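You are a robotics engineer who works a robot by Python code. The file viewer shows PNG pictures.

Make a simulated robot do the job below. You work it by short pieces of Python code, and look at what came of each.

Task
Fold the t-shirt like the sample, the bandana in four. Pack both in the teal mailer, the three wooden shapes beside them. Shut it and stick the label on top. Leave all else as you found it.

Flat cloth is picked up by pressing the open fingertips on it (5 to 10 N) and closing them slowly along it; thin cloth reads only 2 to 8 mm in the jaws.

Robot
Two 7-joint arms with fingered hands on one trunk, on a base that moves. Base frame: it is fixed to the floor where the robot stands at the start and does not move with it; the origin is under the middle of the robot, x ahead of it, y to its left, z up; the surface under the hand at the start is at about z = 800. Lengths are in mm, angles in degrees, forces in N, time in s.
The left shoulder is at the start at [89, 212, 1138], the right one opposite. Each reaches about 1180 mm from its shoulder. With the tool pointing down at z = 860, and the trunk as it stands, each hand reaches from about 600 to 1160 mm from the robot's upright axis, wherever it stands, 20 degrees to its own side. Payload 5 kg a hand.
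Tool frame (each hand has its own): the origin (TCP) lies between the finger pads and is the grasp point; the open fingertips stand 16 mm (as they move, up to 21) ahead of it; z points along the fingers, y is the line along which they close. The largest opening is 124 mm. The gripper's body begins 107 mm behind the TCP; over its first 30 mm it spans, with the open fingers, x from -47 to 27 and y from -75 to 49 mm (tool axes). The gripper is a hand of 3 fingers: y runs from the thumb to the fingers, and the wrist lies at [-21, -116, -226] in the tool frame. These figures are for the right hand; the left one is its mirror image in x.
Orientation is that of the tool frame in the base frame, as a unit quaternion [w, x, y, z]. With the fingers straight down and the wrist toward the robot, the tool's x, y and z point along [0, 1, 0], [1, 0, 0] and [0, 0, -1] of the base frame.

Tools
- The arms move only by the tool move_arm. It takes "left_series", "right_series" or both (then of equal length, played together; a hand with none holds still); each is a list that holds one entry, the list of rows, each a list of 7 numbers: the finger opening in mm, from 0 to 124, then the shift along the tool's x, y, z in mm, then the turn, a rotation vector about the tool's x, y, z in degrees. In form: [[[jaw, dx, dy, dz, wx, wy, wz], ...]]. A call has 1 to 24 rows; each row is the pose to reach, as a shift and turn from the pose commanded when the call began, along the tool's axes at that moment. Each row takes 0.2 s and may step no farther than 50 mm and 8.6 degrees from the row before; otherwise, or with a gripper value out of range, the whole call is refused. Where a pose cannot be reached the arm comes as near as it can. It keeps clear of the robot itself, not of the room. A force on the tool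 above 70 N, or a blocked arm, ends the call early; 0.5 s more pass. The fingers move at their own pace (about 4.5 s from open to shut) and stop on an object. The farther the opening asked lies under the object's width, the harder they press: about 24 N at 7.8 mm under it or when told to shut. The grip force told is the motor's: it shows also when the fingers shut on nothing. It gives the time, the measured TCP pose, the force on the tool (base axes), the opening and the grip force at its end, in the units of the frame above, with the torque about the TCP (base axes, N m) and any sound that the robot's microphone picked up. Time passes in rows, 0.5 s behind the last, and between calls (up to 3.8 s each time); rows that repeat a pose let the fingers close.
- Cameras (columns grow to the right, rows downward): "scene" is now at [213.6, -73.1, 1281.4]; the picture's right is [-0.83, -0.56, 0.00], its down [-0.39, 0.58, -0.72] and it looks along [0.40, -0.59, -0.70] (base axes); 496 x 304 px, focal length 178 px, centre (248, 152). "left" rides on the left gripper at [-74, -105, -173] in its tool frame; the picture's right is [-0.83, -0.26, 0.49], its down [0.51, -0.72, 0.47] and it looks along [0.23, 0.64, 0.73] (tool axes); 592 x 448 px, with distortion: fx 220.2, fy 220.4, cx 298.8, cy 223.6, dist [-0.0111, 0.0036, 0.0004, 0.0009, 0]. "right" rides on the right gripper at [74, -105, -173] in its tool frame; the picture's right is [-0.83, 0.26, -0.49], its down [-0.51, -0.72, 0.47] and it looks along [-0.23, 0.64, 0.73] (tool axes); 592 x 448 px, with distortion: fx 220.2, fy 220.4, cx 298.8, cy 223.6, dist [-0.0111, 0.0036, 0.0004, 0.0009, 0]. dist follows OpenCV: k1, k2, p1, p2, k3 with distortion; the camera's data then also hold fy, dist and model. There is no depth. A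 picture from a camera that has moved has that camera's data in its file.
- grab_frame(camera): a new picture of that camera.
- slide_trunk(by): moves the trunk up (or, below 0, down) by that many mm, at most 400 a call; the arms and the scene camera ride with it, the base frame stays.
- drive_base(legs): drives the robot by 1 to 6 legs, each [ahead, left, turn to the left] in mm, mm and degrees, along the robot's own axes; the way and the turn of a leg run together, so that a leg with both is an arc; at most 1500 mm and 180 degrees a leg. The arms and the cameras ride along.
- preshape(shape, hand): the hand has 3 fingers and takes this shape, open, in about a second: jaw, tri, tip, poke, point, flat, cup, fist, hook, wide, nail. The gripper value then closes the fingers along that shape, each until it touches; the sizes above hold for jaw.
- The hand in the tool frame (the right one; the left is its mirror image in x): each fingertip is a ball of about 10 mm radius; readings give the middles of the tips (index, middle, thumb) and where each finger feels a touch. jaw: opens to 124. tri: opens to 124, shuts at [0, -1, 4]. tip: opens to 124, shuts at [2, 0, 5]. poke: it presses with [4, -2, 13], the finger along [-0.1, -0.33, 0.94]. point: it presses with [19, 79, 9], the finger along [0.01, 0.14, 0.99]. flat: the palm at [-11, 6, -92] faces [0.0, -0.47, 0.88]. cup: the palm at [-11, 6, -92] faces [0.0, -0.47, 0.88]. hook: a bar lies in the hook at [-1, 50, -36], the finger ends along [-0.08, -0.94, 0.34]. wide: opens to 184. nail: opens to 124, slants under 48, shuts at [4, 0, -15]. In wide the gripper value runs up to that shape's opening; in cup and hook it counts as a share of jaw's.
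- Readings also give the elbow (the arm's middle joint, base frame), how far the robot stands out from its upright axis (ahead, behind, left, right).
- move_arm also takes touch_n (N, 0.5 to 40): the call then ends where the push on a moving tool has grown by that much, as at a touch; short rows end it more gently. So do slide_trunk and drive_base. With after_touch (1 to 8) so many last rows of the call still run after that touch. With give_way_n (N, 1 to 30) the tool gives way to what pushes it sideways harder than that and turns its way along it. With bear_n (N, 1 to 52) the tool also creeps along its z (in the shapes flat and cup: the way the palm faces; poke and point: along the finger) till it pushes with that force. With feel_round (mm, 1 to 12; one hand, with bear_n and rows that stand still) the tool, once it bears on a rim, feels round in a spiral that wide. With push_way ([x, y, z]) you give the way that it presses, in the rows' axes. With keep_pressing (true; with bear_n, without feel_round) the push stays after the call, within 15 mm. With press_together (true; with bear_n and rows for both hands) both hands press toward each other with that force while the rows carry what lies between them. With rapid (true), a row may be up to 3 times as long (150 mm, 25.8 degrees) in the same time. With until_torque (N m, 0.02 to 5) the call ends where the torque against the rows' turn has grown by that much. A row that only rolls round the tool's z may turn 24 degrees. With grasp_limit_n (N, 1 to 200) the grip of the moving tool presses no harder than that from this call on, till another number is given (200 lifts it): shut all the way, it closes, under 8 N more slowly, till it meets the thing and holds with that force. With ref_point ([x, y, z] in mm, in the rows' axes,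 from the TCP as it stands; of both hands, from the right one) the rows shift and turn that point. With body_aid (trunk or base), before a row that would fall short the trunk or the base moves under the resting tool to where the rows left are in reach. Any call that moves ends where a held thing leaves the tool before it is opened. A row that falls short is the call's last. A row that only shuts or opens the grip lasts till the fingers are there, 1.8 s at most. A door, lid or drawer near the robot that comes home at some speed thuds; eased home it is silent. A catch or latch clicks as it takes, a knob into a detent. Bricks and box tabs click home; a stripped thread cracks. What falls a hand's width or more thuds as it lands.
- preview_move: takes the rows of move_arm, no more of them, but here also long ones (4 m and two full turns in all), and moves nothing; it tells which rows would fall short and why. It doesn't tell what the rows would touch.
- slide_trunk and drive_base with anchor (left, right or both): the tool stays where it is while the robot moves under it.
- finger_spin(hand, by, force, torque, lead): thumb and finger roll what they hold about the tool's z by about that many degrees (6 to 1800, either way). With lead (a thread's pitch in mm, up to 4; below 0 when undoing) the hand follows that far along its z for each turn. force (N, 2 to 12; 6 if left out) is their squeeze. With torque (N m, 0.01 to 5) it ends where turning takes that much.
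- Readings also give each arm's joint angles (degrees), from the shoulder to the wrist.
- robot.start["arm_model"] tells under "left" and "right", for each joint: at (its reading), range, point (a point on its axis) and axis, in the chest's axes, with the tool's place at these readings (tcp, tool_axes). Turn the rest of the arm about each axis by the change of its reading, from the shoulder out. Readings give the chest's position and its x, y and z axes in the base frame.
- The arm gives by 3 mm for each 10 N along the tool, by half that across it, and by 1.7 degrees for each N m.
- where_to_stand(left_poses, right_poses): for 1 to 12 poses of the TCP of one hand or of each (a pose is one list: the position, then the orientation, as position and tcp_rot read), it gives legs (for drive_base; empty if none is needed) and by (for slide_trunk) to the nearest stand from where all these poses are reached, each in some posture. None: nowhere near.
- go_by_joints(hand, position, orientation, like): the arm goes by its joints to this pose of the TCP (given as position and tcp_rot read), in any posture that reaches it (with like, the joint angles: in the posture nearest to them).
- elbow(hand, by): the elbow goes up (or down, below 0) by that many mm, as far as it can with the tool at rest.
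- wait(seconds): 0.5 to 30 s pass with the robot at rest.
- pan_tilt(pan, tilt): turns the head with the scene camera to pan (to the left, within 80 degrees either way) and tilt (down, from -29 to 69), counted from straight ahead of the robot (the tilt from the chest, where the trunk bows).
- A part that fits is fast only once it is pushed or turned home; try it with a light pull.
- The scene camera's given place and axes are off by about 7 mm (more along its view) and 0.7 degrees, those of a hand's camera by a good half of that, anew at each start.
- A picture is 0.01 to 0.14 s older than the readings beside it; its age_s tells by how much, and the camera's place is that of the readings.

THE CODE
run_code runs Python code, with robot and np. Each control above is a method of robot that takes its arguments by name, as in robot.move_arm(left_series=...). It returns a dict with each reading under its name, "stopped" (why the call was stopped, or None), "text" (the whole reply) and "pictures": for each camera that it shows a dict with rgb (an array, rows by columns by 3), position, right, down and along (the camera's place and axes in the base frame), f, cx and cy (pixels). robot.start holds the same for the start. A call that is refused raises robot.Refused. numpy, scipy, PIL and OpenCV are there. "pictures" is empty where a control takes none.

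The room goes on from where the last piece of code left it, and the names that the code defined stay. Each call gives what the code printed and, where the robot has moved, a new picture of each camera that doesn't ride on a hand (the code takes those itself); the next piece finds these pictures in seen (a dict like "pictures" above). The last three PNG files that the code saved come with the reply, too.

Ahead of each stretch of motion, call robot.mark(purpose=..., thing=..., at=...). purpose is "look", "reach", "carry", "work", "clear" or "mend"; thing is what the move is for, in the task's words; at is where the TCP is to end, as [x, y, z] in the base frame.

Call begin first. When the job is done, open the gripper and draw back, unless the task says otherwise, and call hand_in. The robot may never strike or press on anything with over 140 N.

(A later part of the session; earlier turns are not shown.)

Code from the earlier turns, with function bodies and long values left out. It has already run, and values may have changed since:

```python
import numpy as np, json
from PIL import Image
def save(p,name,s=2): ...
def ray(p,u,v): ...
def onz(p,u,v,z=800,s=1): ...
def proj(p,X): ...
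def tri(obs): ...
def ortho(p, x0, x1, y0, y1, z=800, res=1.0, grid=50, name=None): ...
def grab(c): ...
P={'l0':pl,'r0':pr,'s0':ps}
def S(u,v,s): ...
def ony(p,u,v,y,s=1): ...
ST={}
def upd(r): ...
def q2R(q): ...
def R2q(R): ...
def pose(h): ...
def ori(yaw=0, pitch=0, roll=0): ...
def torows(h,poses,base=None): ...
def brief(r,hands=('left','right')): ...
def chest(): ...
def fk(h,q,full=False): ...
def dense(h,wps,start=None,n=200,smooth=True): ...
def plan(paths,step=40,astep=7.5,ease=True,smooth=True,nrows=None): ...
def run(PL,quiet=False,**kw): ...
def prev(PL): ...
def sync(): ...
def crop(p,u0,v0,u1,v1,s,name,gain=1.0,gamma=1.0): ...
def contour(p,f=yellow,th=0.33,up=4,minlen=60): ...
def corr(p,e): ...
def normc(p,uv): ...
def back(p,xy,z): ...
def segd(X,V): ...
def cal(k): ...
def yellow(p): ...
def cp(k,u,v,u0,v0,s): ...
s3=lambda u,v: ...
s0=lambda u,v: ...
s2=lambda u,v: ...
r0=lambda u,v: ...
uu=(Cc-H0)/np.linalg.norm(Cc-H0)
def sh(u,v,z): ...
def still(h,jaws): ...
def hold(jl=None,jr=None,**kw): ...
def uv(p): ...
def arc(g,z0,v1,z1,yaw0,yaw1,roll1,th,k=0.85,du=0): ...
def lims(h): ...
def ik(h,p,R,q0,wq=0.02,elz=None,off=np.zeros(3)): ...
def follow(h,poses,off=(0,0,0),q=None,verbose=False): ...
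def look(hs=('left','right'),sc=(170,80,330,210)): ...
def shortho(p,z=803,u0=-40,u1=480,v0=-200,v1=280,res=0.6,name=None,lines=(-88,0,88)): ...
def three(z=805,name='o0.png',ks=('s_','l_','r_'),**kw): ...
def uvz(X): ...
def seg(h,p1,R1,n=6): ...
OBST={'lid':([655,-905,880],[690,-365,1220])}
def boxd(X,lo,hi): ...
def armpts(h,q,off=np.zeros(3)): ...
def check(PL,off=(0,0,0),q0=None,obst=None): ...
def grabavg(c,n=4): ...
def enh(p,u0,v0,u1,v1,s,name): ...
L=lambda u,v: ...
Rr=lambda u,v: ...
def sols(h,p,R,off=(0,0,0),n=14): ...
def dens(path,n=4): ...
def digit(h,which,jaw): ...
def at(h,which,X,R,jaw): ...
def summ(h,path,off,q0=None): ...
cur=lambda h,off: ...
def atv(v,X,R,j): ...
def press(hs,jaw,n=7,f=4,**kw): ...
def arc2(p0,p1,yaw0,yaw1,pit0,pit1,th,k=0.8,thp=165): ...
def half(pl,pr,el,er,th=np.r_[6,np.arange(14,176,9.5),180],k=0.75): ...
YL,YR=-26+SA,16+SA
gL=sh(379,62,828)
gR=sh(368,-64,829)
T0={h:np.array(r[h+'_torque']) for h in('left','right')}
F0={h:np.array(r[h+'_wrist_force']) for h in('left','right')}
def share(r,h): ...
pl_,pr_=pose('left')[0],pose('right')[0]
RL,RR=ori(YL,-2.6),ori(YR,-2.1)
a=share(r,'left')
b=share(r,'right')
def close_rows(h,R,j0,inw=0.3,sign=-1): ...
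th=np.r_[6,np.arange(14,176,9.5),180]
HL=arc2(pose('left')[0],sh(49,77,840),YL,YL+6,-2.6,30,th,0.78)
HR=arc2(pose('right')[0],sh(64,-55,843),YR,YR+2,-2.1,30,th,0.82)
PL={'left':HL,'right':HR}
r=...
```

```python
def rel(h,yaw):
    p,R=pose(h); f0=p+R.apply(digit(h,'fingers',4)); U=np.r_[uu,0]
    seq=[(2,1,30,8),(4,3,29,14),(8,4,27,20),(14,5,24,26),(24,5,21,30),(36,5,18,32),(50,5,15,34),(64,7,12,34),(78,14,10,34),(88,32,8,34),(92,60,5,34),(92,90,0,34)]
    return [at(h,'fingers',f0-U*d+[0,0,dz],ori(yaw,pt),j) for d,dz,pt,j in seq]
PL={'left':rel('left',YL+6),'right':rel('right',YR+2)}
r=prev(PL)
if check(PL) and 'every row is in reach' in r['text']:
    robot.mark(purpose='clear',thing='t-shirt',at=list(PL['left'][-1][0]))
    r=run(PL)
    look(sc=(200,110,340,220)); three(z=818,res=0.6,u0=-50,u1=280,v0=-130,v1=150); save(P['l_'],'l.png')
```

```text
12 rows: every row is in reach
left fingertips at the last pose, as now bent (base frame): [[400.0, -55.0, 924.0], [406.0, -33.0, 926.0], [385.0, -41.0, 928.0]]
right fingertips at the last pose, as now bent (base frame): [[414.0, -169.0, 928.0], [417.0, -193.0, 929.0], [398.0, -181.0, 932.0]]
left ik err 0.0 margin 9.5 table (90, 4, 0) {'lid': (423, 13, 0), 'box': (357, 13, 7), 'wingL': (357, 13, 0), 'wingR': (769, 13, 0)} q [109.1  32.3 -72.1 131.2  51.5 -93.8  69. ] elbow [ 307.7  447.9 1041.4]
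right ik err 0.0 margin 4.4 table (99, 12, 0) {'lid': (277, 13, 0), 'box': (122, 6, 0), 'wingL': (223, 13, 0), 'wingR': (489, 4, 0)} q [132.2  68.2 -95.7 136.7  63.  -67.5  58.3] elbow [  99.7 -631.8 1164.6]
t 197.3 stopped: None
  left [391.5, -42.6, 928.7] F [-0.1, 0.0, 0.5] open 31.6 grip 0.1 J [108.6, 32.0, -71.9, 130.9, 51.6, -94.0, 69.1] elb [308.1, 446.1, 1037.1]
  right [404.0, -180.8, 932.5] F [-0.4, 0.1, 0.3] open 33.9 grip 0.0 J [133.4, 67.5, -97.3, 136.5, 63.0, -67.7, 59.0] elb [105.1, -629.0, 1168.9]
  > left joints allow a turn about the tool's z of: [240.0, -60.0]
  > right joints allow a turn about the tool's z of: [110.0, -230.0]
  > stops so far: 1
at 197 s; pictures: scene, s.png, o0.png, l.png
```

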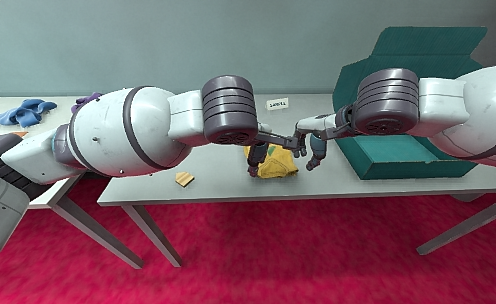

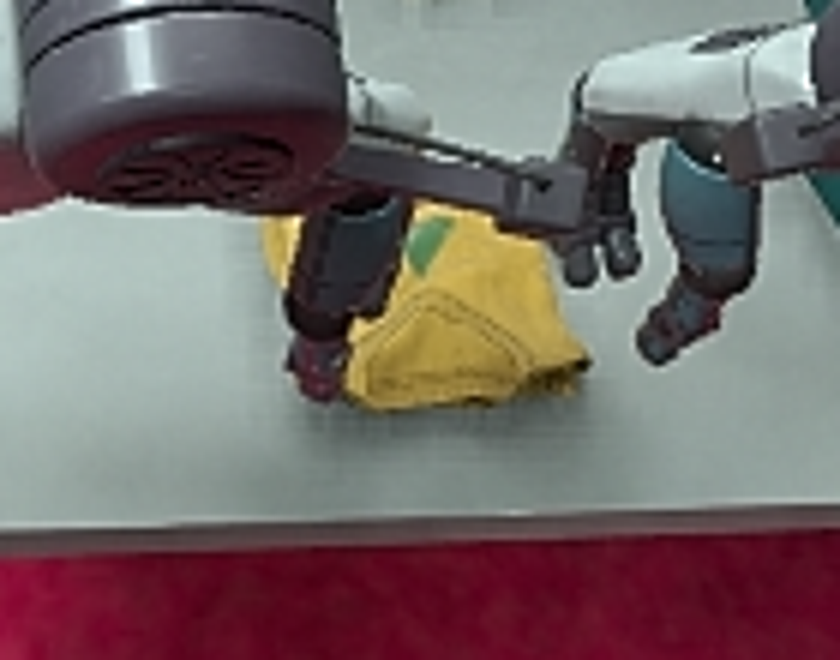

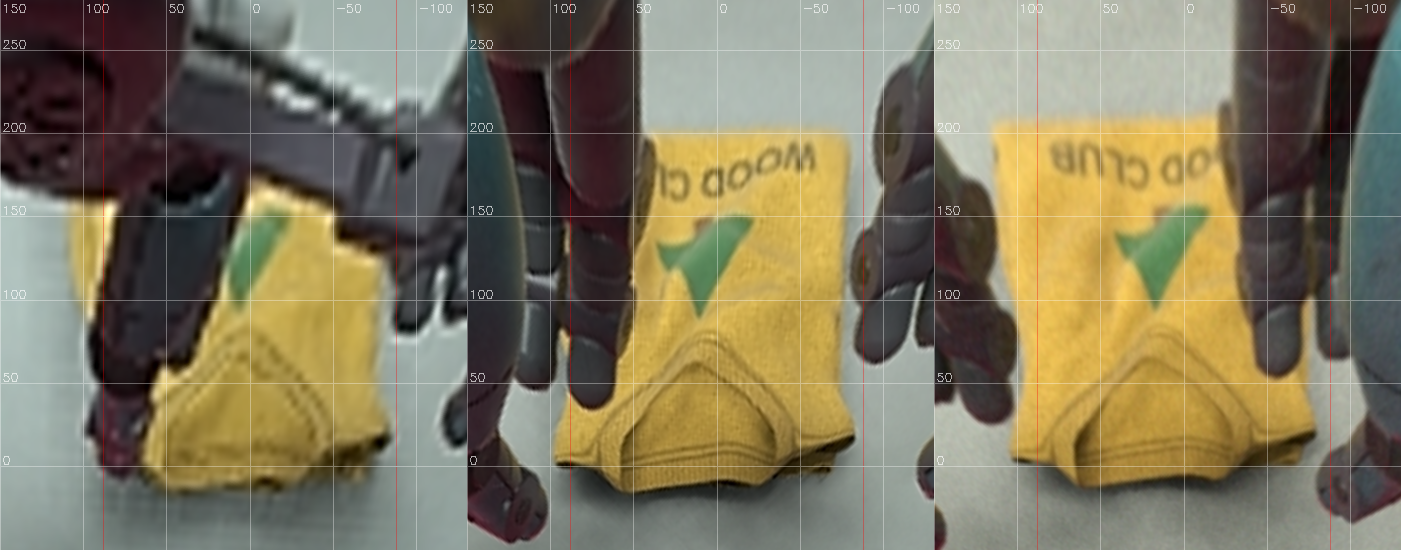

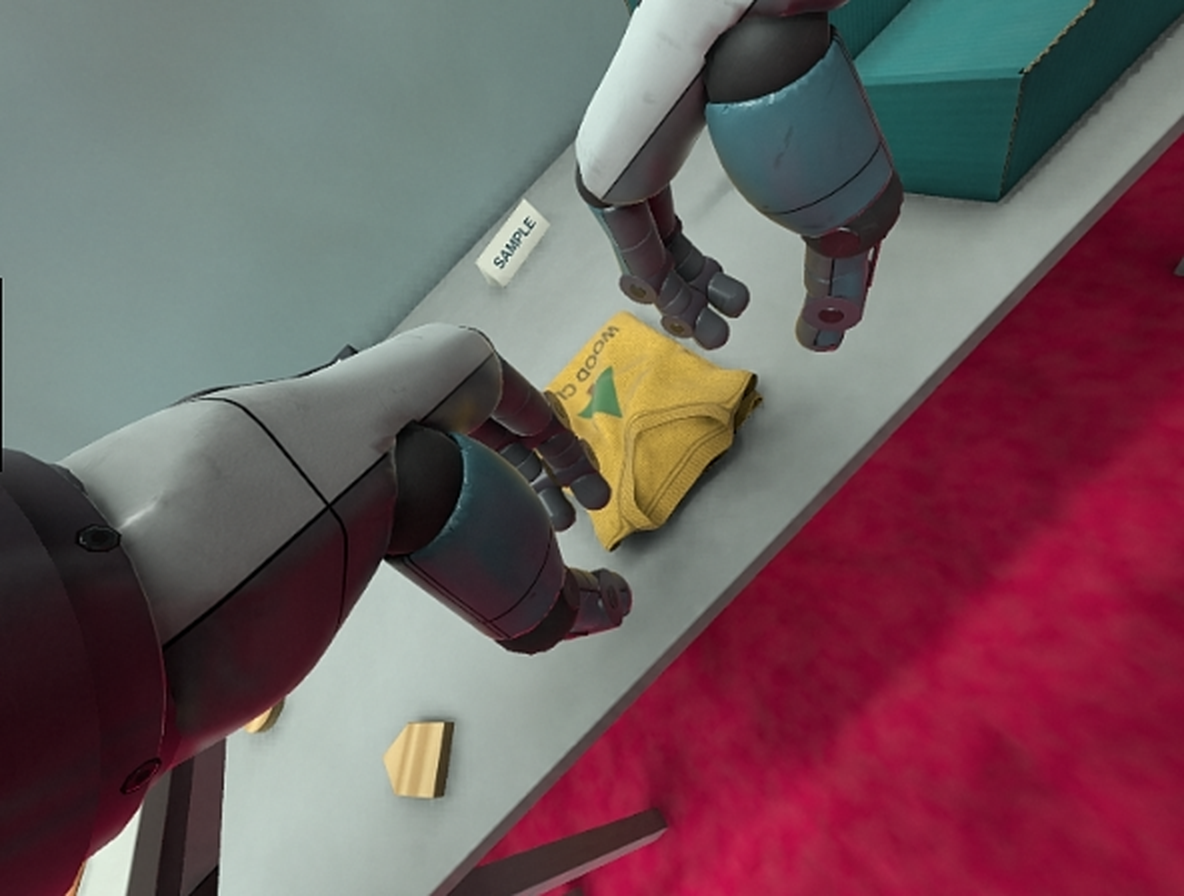

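```python
P['l7']=P['l_'];P['r7']=P['r_']
o,d=ray(cal('s0'),*S(1197,140,3)); b=onz(cal('s0'),1038,442,0,3); print('post base',b,'top',o+d*(b[1]-o[1])/d[1])
print(ST['stands out'])
robot.mark(purpose='reach',thing='bandana',at=[650,-1030,900])
r=upd(robot.drive_base(legs=[[0,-1010,0]])); brief(r); sync(); print(r['robot x, y, heading'])
look(sc=None); save(P['s_'],'s.png',3)
```

```text
post base [  137.3 -1801.7     0. ] top [  144.7 -1801.7   951.8]
[680.0, 290.0, 520.0, 720.0]
t 206.6 stopped: None
  left [391.3, -1056.4, 928.9] F [0.1, -0.1, 0.3] open 31.6 grip 0.0 J [108.6, 32.0, -72.0, 130.9, 51.5, -94.0, 69.1] elb [304.0, -568.2, 1038.1]
  right [404.5, -1194.8, 932.7] F [-0.1, 0.2, 0.2] open 33.9 grip 0.1 J [133.3, 67.5, -97.3, 136.4, 63.0, -67.6, 59.0] elb [108.0, -1645.0, 1168.9]
  > stops so far: 1
[-197.2, -1002.6, -0.0]
at 207 s; pictures: scene, l.png, r.png, s.png
```

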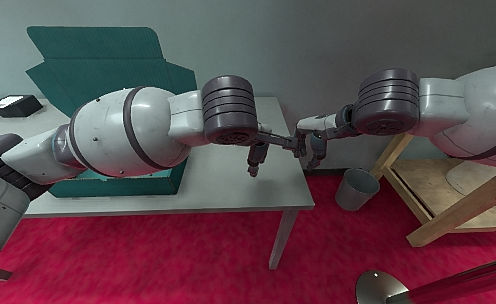

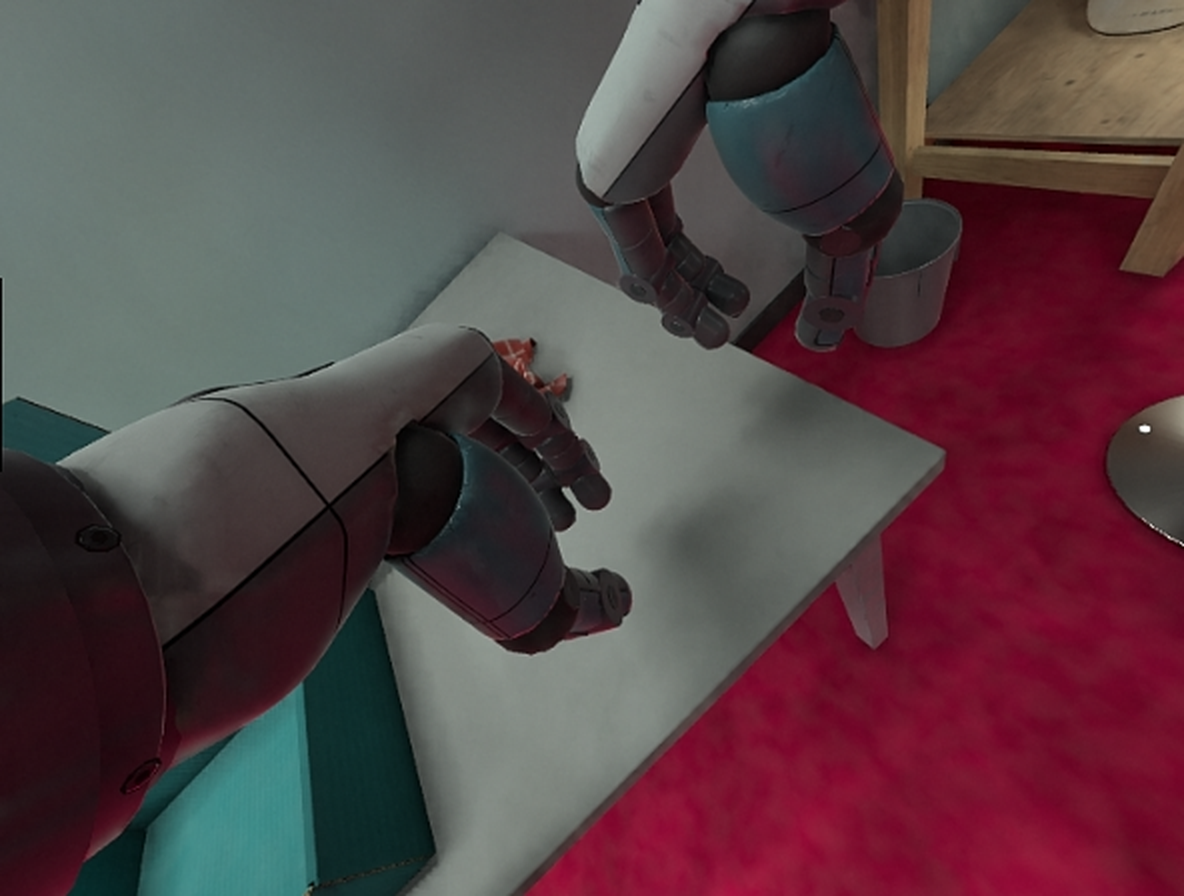

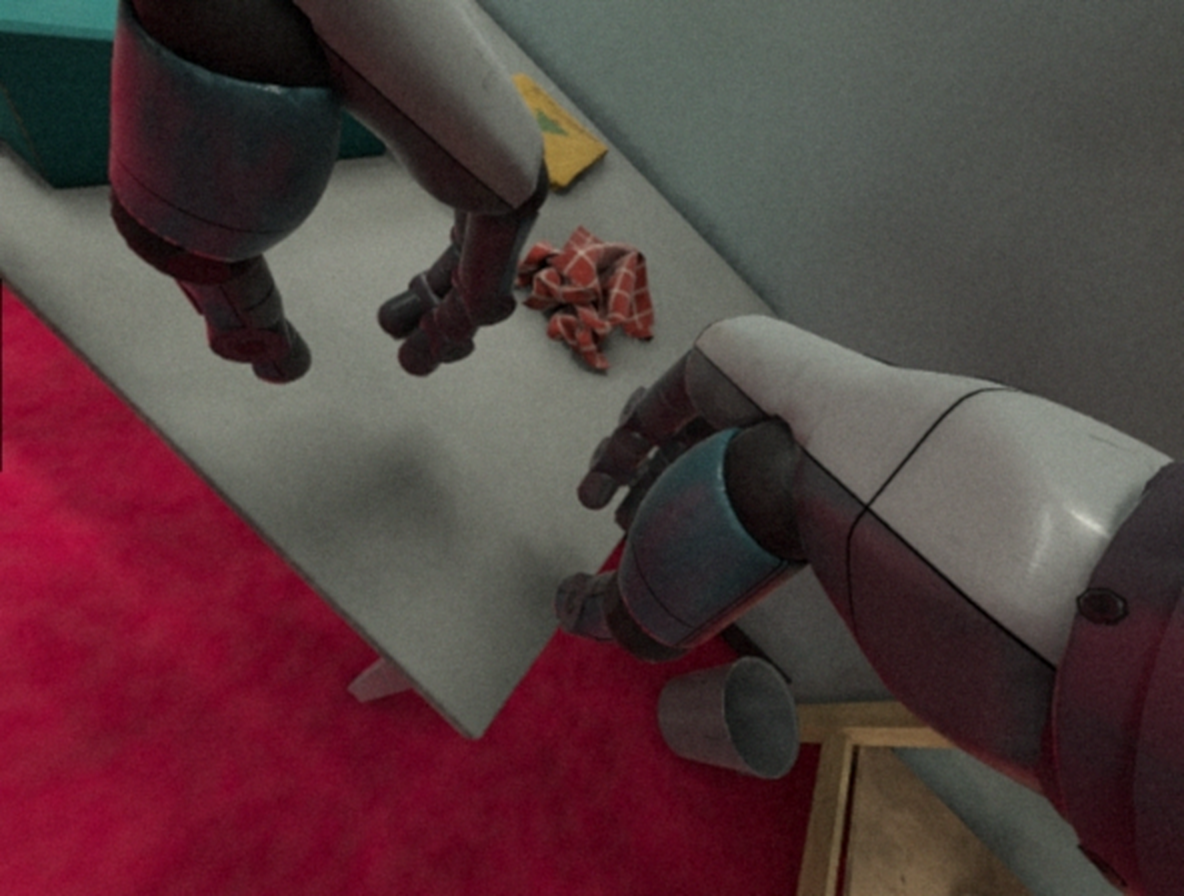

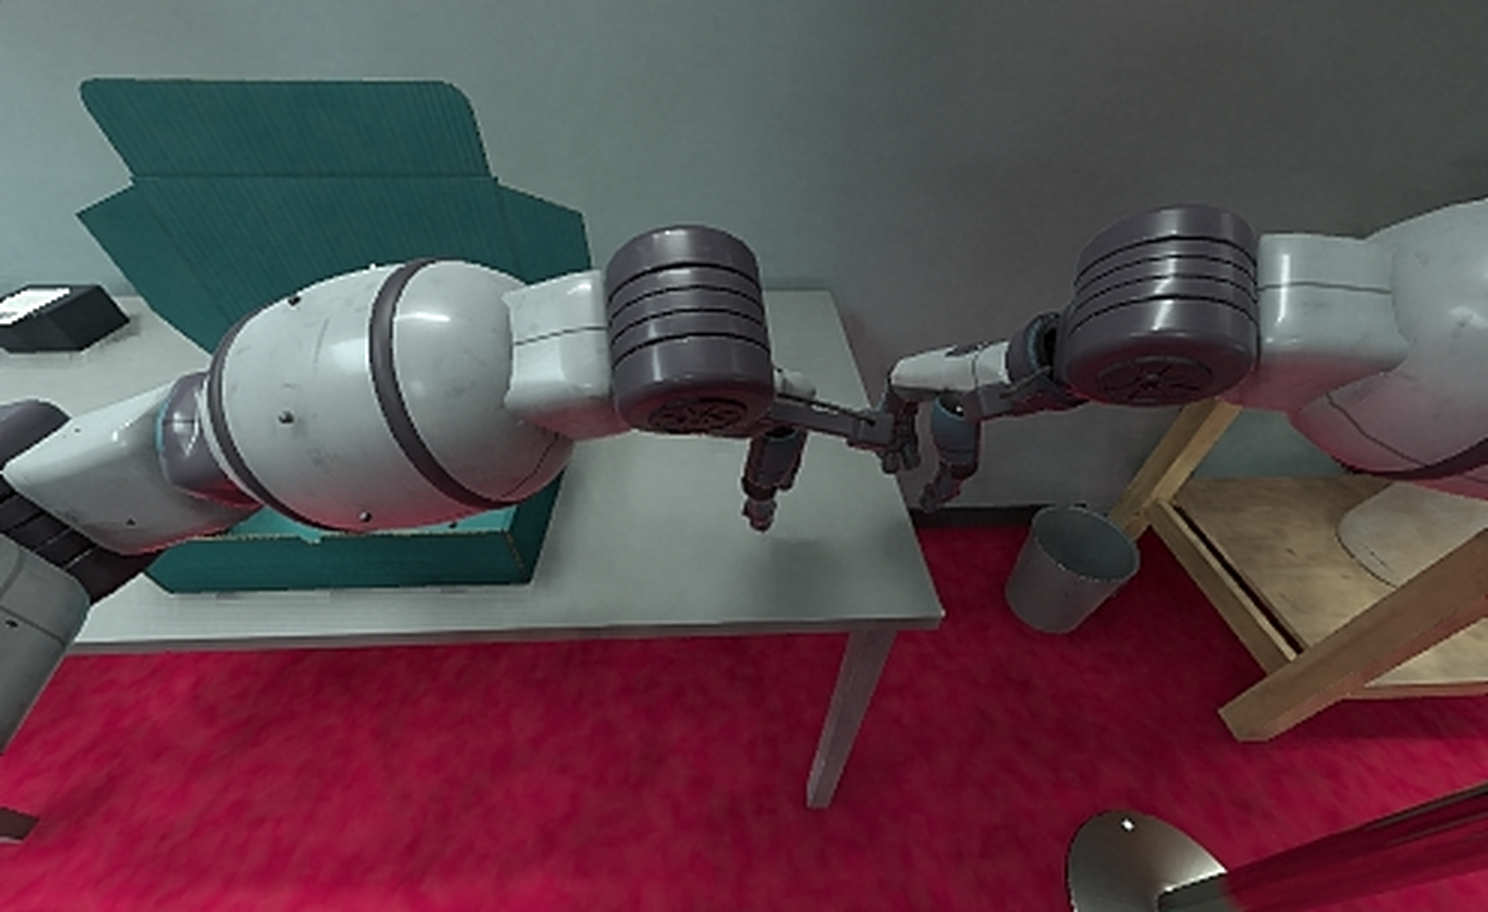

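```python
OBST['post']=([-900,-1840,0],[190,-1760,960])
PL=plan({'left':[([520,-905,960],ori(-20),40)],'right':[([660,-1215,925],ori(25),40)]})
r=prev(PL)
if check(PL) and 'every row is in reach' in r['text']:
    r=run(PL)
    P['l8']=grabavg('left',6);P['r8']=grabavg('right',6);P['s8']=grabavg('scene')
    for k in('l8','r8'):
        a=P[k]['rgb'].astype(float)/255; Image.fromarray((np.clip(a**0.8*1.4,0,1)*255).astype(np.uint8)).resize((1184,896),Image.LANCZOS).save(k[0]+'.png')
    Image.fromarray(np.hstack([np.clip(ortho(cal(k),560,920,-1240,-900,z=805,res=0.6)*1.5,0,255).astype(np.uint8) for k in('l8','r8')])).save('o0.png')
```

```text
8 rows: every row is in reach
left fingertips at the last pose, as now bent (base frame): [[542.0, -922.0, 955.0], [550.0, -900.0, 955.0], [493.0, -896.0, 956.0]]
right fingertips at the last pose, as now bent (base frame): [[681.0, -1195.0, 920.0], [690.0, -1218.0, 920.0], [635.0, -1227.0, 921.0]]
left ik err 0.0 margin 13.7 table (159, 3, 0) {'lid': (117, 13, 7), 'box': (95, 3, 0), 'wingL': (295, 3, 0), 'wingR': (85, 13, 7), 'post': (681, 11, 0)} q [109.1  47.4 -65.9 118.8  60.3 -81.   47. ] elbow [ 231.4 -462.7 1063.4]
right ik err 0.0 margin 10.5 table (190, 13, 6) {'lid': (363, 13, 5), 'box': (387, 13, 0), 'wingL': (728, 13, 4), 'wingR': (274, 13, 5), 'post': (155, 3, 0)} q [129.2  50.9 -96.2  95.1  79.1 -53.3  24.1] elbow [  222.4 -1565.   1165.1]
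t 209.4 stopped: None
  left [519.8, -904.7, 959.6] F [0.1, -0.2, 0.1] open 38.1 grip 0.2 J [108.6, 47.4, -66.0, 118.8, 60.1, -80.9, 46.8] elb [231.1, -463.0, 1065.1]
  right [660.4, -1213.8, 924.4] F [0.3, 0.4, 0.0] open 38.6 grip 0.1 J [128.9, 50.7, -96.4, 95.1, 78.7, -53.1, 24.5] elb [223.0, -1563.9, 1166.9]
  > left joints allow a turn about the tool's z of: [210.0, -150.0]
  > right joints allow a turn about the tool's z of: [170.0, -170.0]
  > stops so far: 1
at 209 s; pictures: scene, l.png, r.png, o0.png
```

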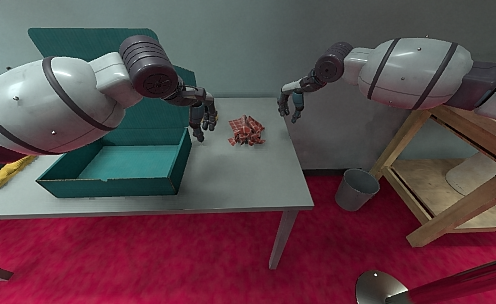

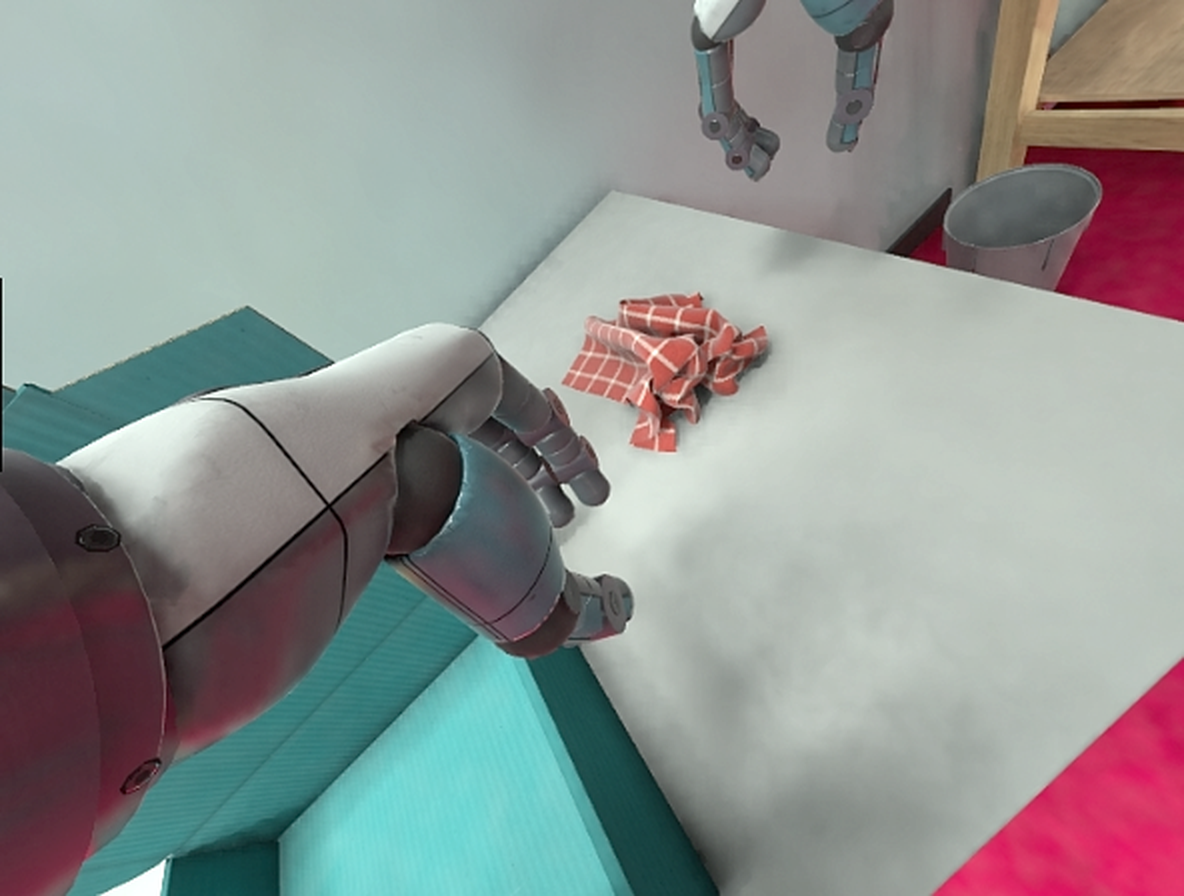

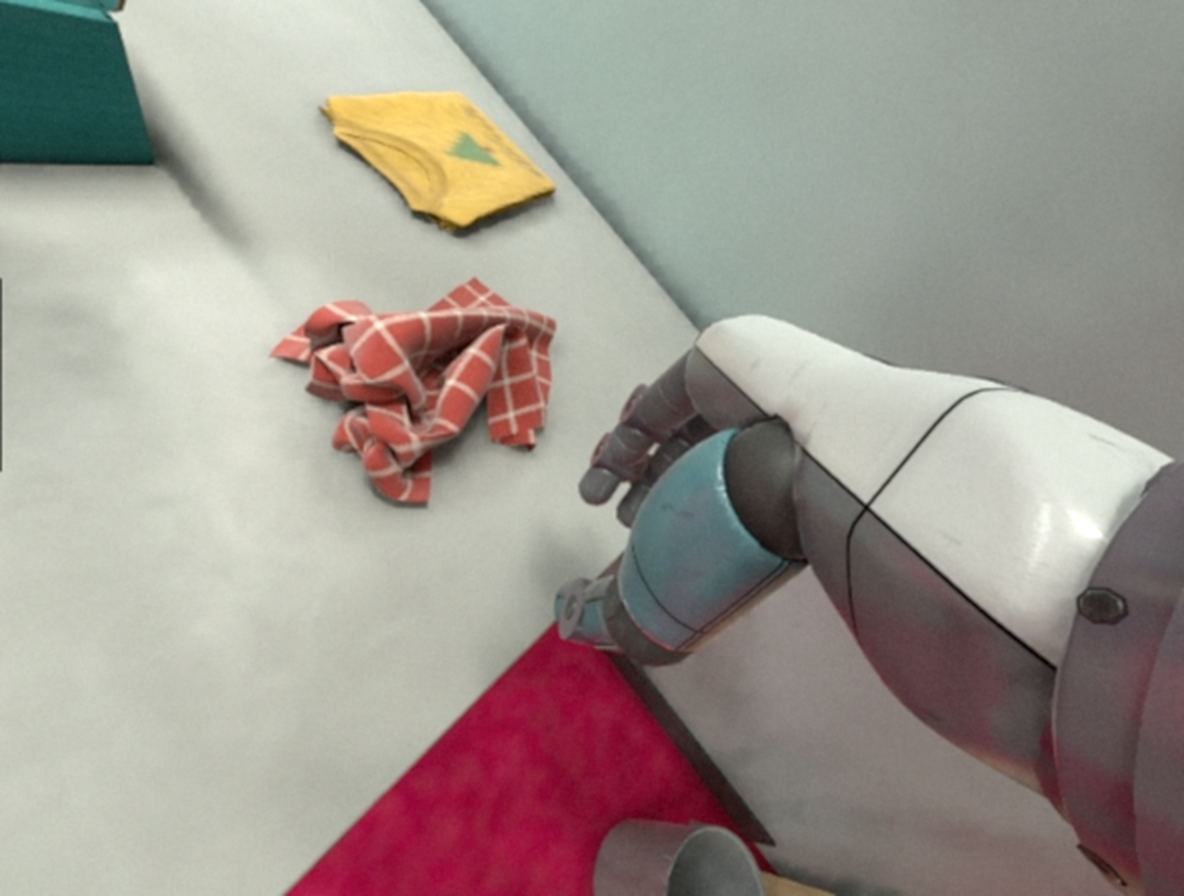

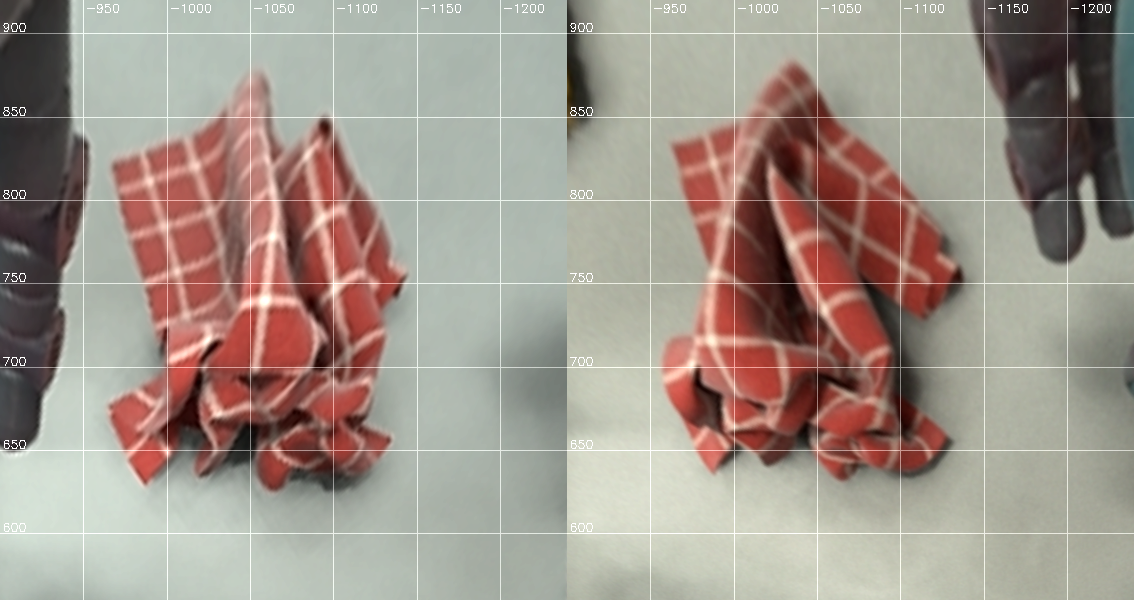

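```python
crop(P['l8'],272,135,395,235,9,'a.png',1.7,0.85); crop(P['r8'],128,130,288,262,7,'b.png',1.7,0.85); crop(P['s8'],222,108,274,152,18,'c.png',1.5,0.85)
```

```text
at 209 s; pictures: a.png, b.png, c.png
```

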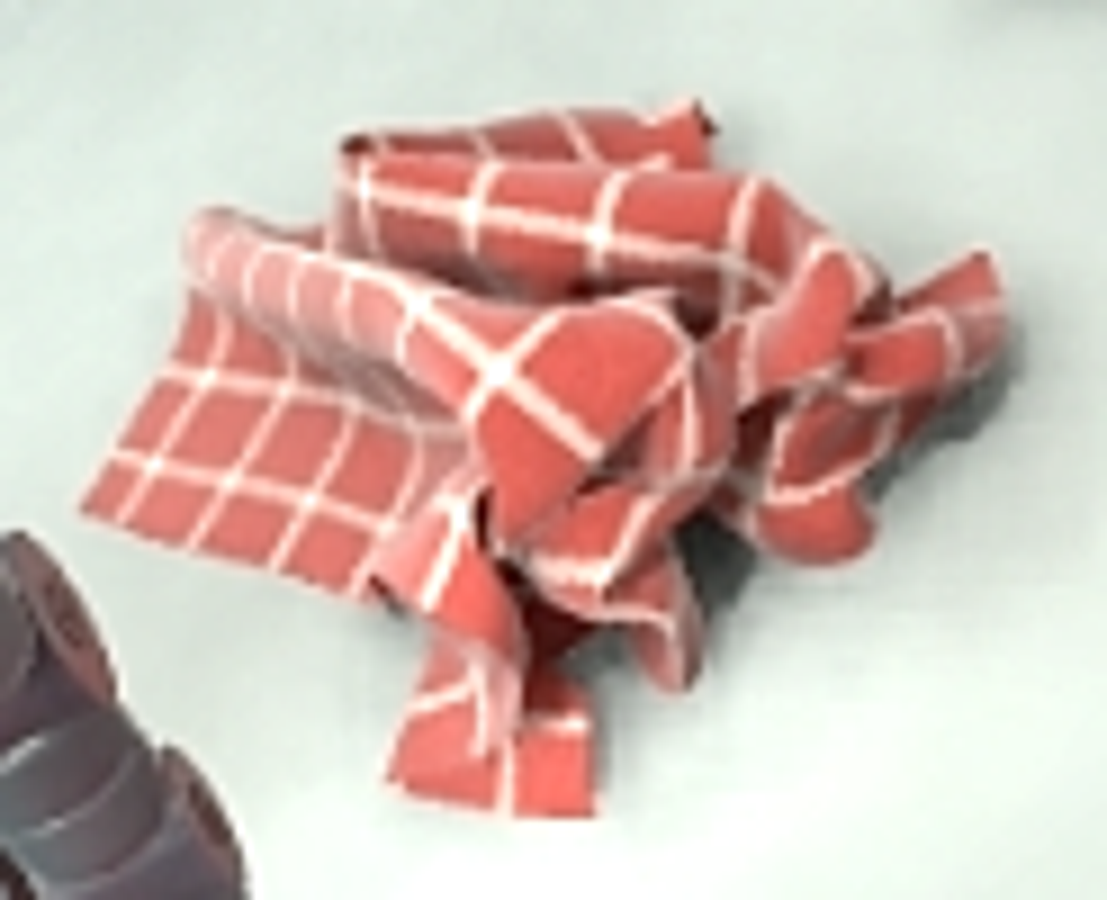

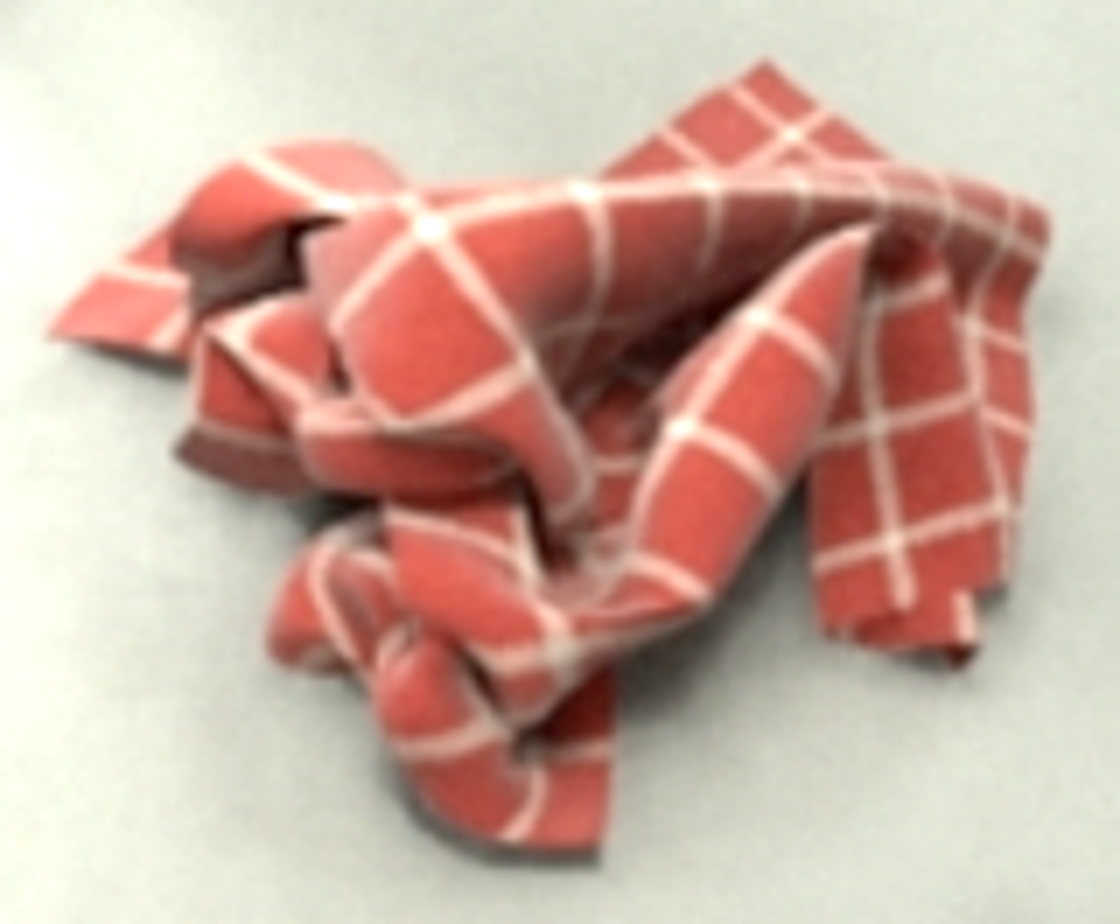

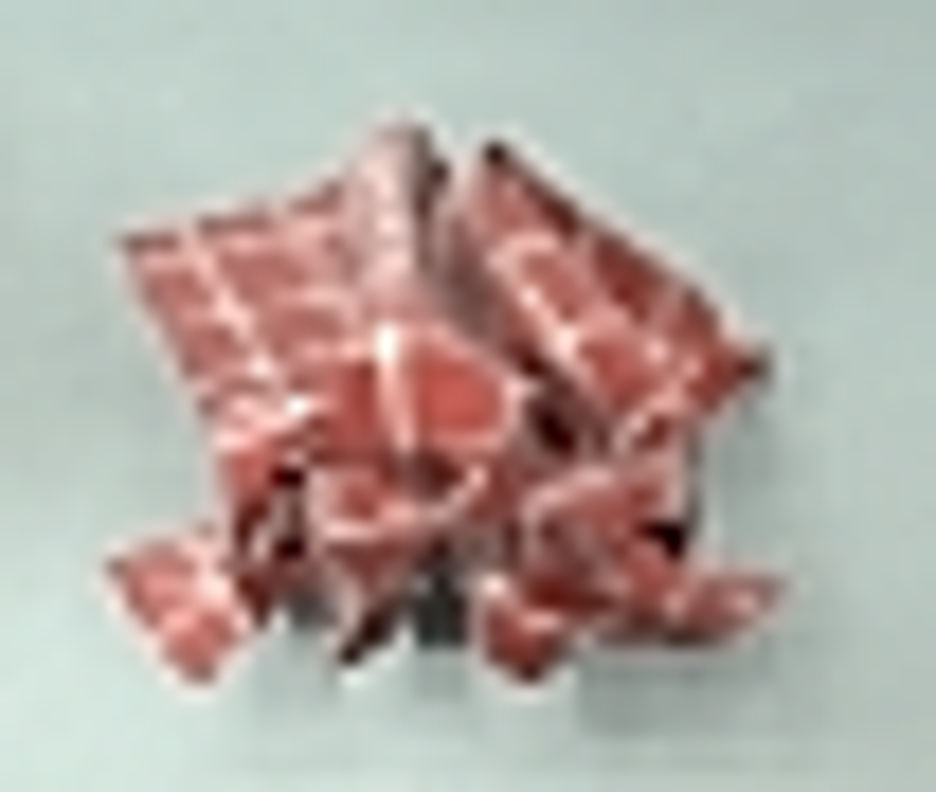

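```python
print(tri([cp('l8',80,513,272,135,9),cp('r8',768,60,128,130,7)]),onz(cal('r8'),*cp('r8',768,60,128,130,7)[1:],802),onz(cal('l8'),*cp('l8',80,513,272,135,9)[1:],802))
RA=ori(80,0); gA=np.array([806,-1001,0.])
robot.mark(purpose='reach',thing='bandana',at=[806,-1001,815])
off=np.array([90,0,0.])
path={'right':dens([cur('right',off),(gA+[-10,-40,915],ori(65)),(gA+[0,0,860],RA),(gA+[0,0,815],RA)],3),'left':[cur('left',off)]}
check(path,off)
```

```text
(array([ 828.2, -966.2,  804.4]), [4.4382682896348085, 4.438268289634787]) [ 836.8 -960.8  802. ] [ 824.2 -967.   802. ]
right ik err 0.0 margin 41.1 table (80, 13, 9) {'lid': (184, 13, 6), 'box': (204, 13, 9), 'wingL': (517, 13, 6), 'wingR': (129, 13, 6), 'post': (225, 3, 0)} q [113.6  21.5 -83.6  59.1 108.3 -61.6 -50.3] elbow [  435.  -1358.4  1064.9]
left ik err 0.0 margin 25.3 table (180, 3, 0) {'lid': (61, 12, 0), 'box': (105, 3, 0), 'wingL': (223, 4, 0), 'wingR': (-5, 13, 0), 'post': (862, 11, 0)} q [108.6  47.4 -66.  118.7  60.1 -80.8  46.8] elbow [ 320.6 -462.7 1064.6]
at 209 s; pictures: none, as the robot has not moved
```

```python
r=upd(robot.drive_base(legs=[[90,0,0]],anchor='left')); sync(); print(r['robot x, y, heading'])
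gA=np.array([812,-997,0.])
PL=plan({'right':[(gA+[-10,-50,915],ori(62),30),(gA+[0,0,872],RA,30)]})
r=prev(PL)
if check(PL) and 'every row is in reach' in r['text']:
    r=run(PL)
    P['r_']=grabavg('right'); crop(P['r_'],150,120,450,400,4,'r.png',1.5,0.85)
    Image.fromarray(np.clip(ortho(cal('r_'),720,880,-1080,-920,z=803,res=0.2,grid=20)*1.6,0,255).astype(np.uint8)).save('o0.png')
```

```text
[-108.4, -1007.3, 0.3]
9 rows: every row is in reach
right fingertips at the last pose, as now bent (base frame): [[808.0, -967.0, 867.0], [833.0, -972.0, 867.0], [807.0, -1027.0, 868.0]]
right ik err 0.0 margin 41.2 table (137, 13, 8) {'lid': (185, 13, 8), 'box': (216, 13, 8), 'wingL': (515, 13, 8), 'wingR': (133, 13, 8), 'post': (237, 3, 0)} q [117.6  21.2 -83.1  58.8 109.5 -64.7 -48.4] elbow [  440.6 -1354.9  1093. ]
t 214.3 stopped: None
  right [812.0, -997.0, 872.2] F [0.0, 0.1, 0.2] open 30.2 grip 0.1 J [117.6, 21.3, -83.1, 59.0, 109.6, -64.6, -48.6] elb [441.2, -1356.1, 1093.1]
  > right joints allow a turn about the tool's z of: [190.0, -40.0]
  > stops so far: 1
at 214 s; pictures: scene, r.png, o0.png
```

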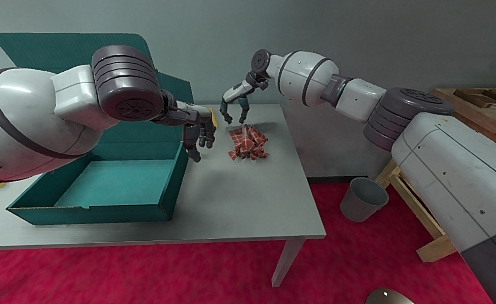

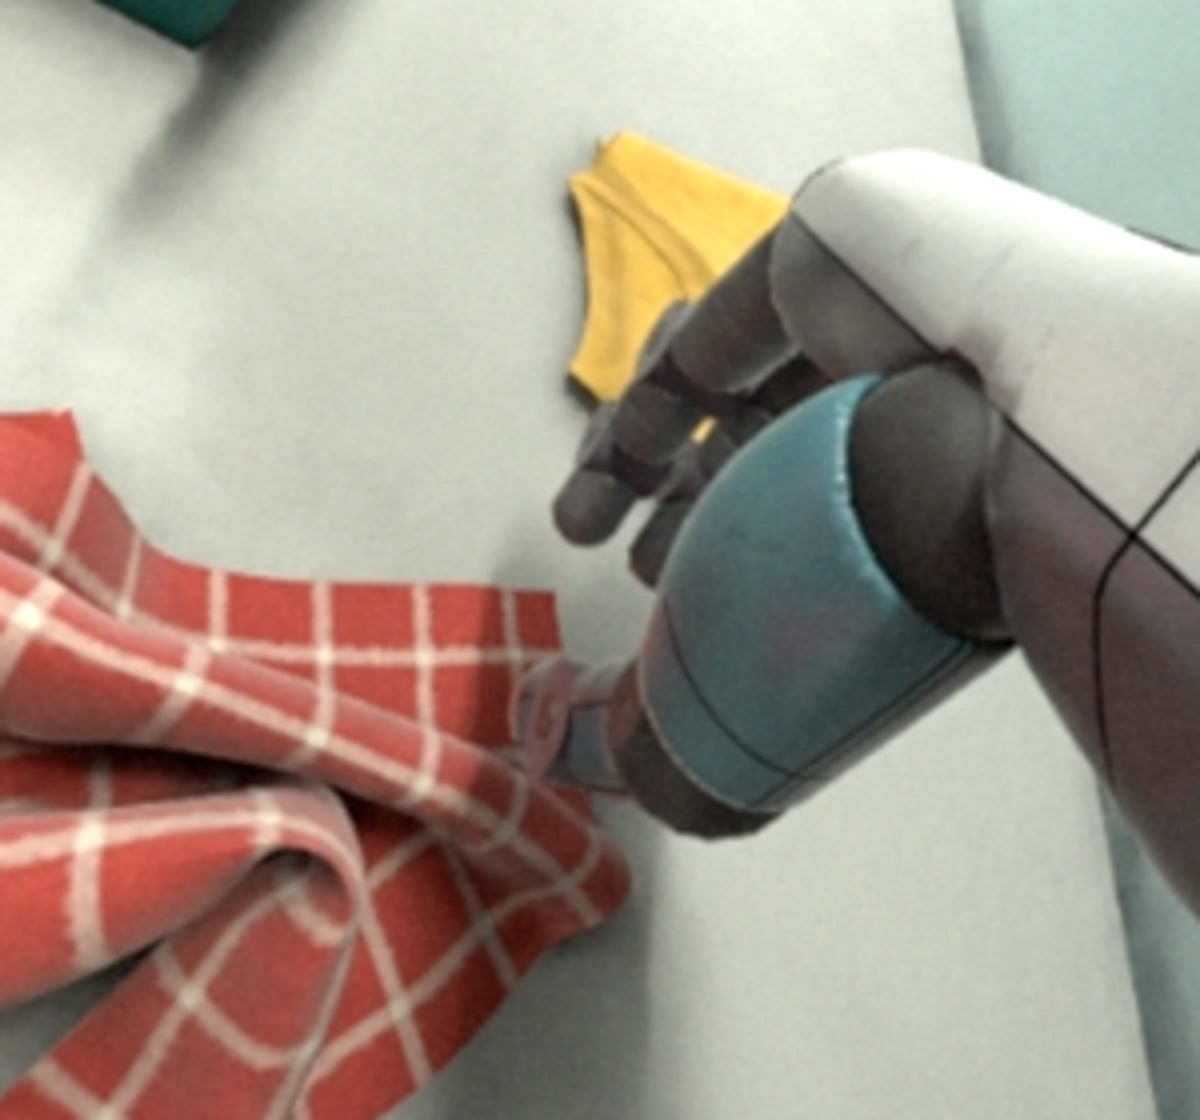

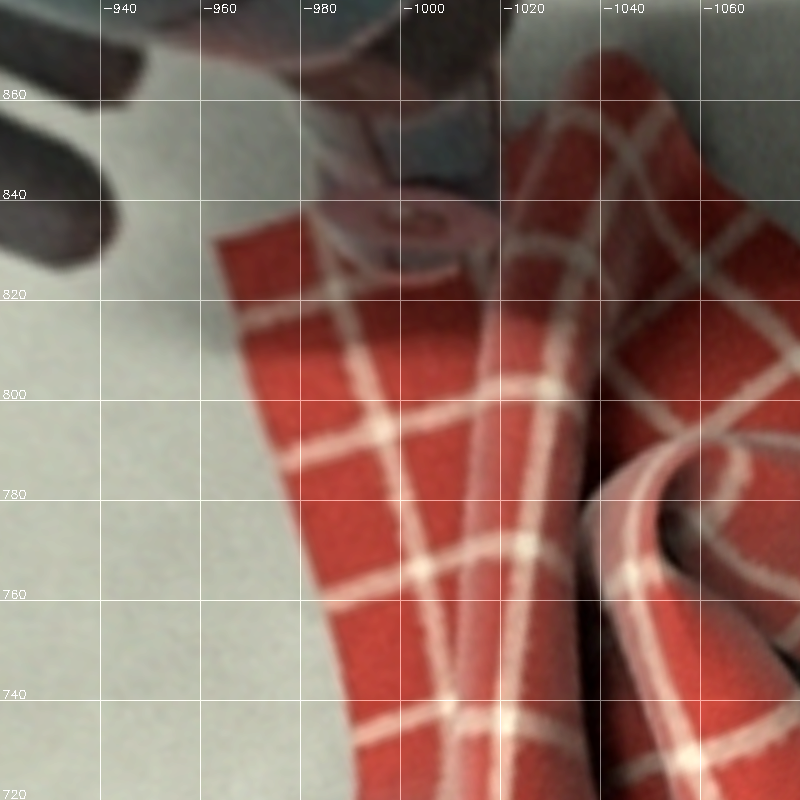

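```python
def pinch(T,j0,f=8,inw=0.3,sign=None,pit0=0.0,close=True):
    # T: {hand:(position above the cloth, yaw)}; presses, balances thumb and fingers, closes
    global T0,F0
    hs=list(T); r=run(plan({h:[(T[h][0],ori(T[h][1],pit0),j0)] for h in hs},step=22),quiet=True)
    T0={h:np.array(r[h+'_torque']) for h in hs}; F0={h:np.array(r[h+'_wrist_force']) for h in hs}
    r=press(hs,j0,9,f); pit={h:pit0 for h in hs}
    if r['stopped']: return r
    for k in range(3):
        y={h:share(r,h) for h in hs}; half_=j0/2+10
        if all(abs(v)<0.55*half_ for v in y.values()) and all(r[h+'_wrist_force'][2]>4 for h in hs): break
        for h in hs:
            if abs(y[h])>0.4*half_: pit[h]+=np.clip(y[h]/half_,-1,1)*(1.4 if k==0 else 1.0)
        r=run({h:[(pose(h)[0],ori(T[h][1],pit[h]),j0)]*4 for h in hs},bear_n=f,quiet=True)
    print('pitch',pit)
    if close:
        r=run({h:close_rows(h,ori(T[h][1],pit[h]),j0,inw,(sign or {}).get(h,-1)) for h in hs},bear_n=f)
    return r
r=pinch({'right':(np.array([811.5,-999,828]),92)},28,inw=0.0,pit0=0.5)
P['r_']=grab('right'); crop(P['r_'],150,150,420,400,4,'r.png',1.5,0.85)
```

```text
t 217.7 stopped: None
  right [811.9, -998.4, 814.8] F [-0.3, -0.6, 8.7] open 28.6 grip 0.0 J [113.6, 17.0, -81.5, 49.5, 113.0, -70.4, -66.4] elb [446.0, -1321.0, 1061.2]
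  > right joints allow a turn about the tool's z of: [200.0, -30.0]
  > stops so far: 1
right load 8.2 centre y (+fingers) -32.2
right load 6.9 centre y (+fingers) -17.4
right load 6.7 centre y (+fingers) 19.0
pitch {'right': np.float64(-0.8337468256980772)}
t 224.1 stopped: None
  right [812.1, -998.0, 812.7] F [0.8, 1.9, 7.8] open 2.8 grip 24.1 J [113.8, 16.3, -81.9, 48.9, 111.9, -70.9, -65.2] elb [447.1, -1314.9, 1062.9]
  > right joints allow a turn about the tool's z of: [200.0, -30.0]
  > stops so far: 1
at 224 s; pictures: scene, r.png
```

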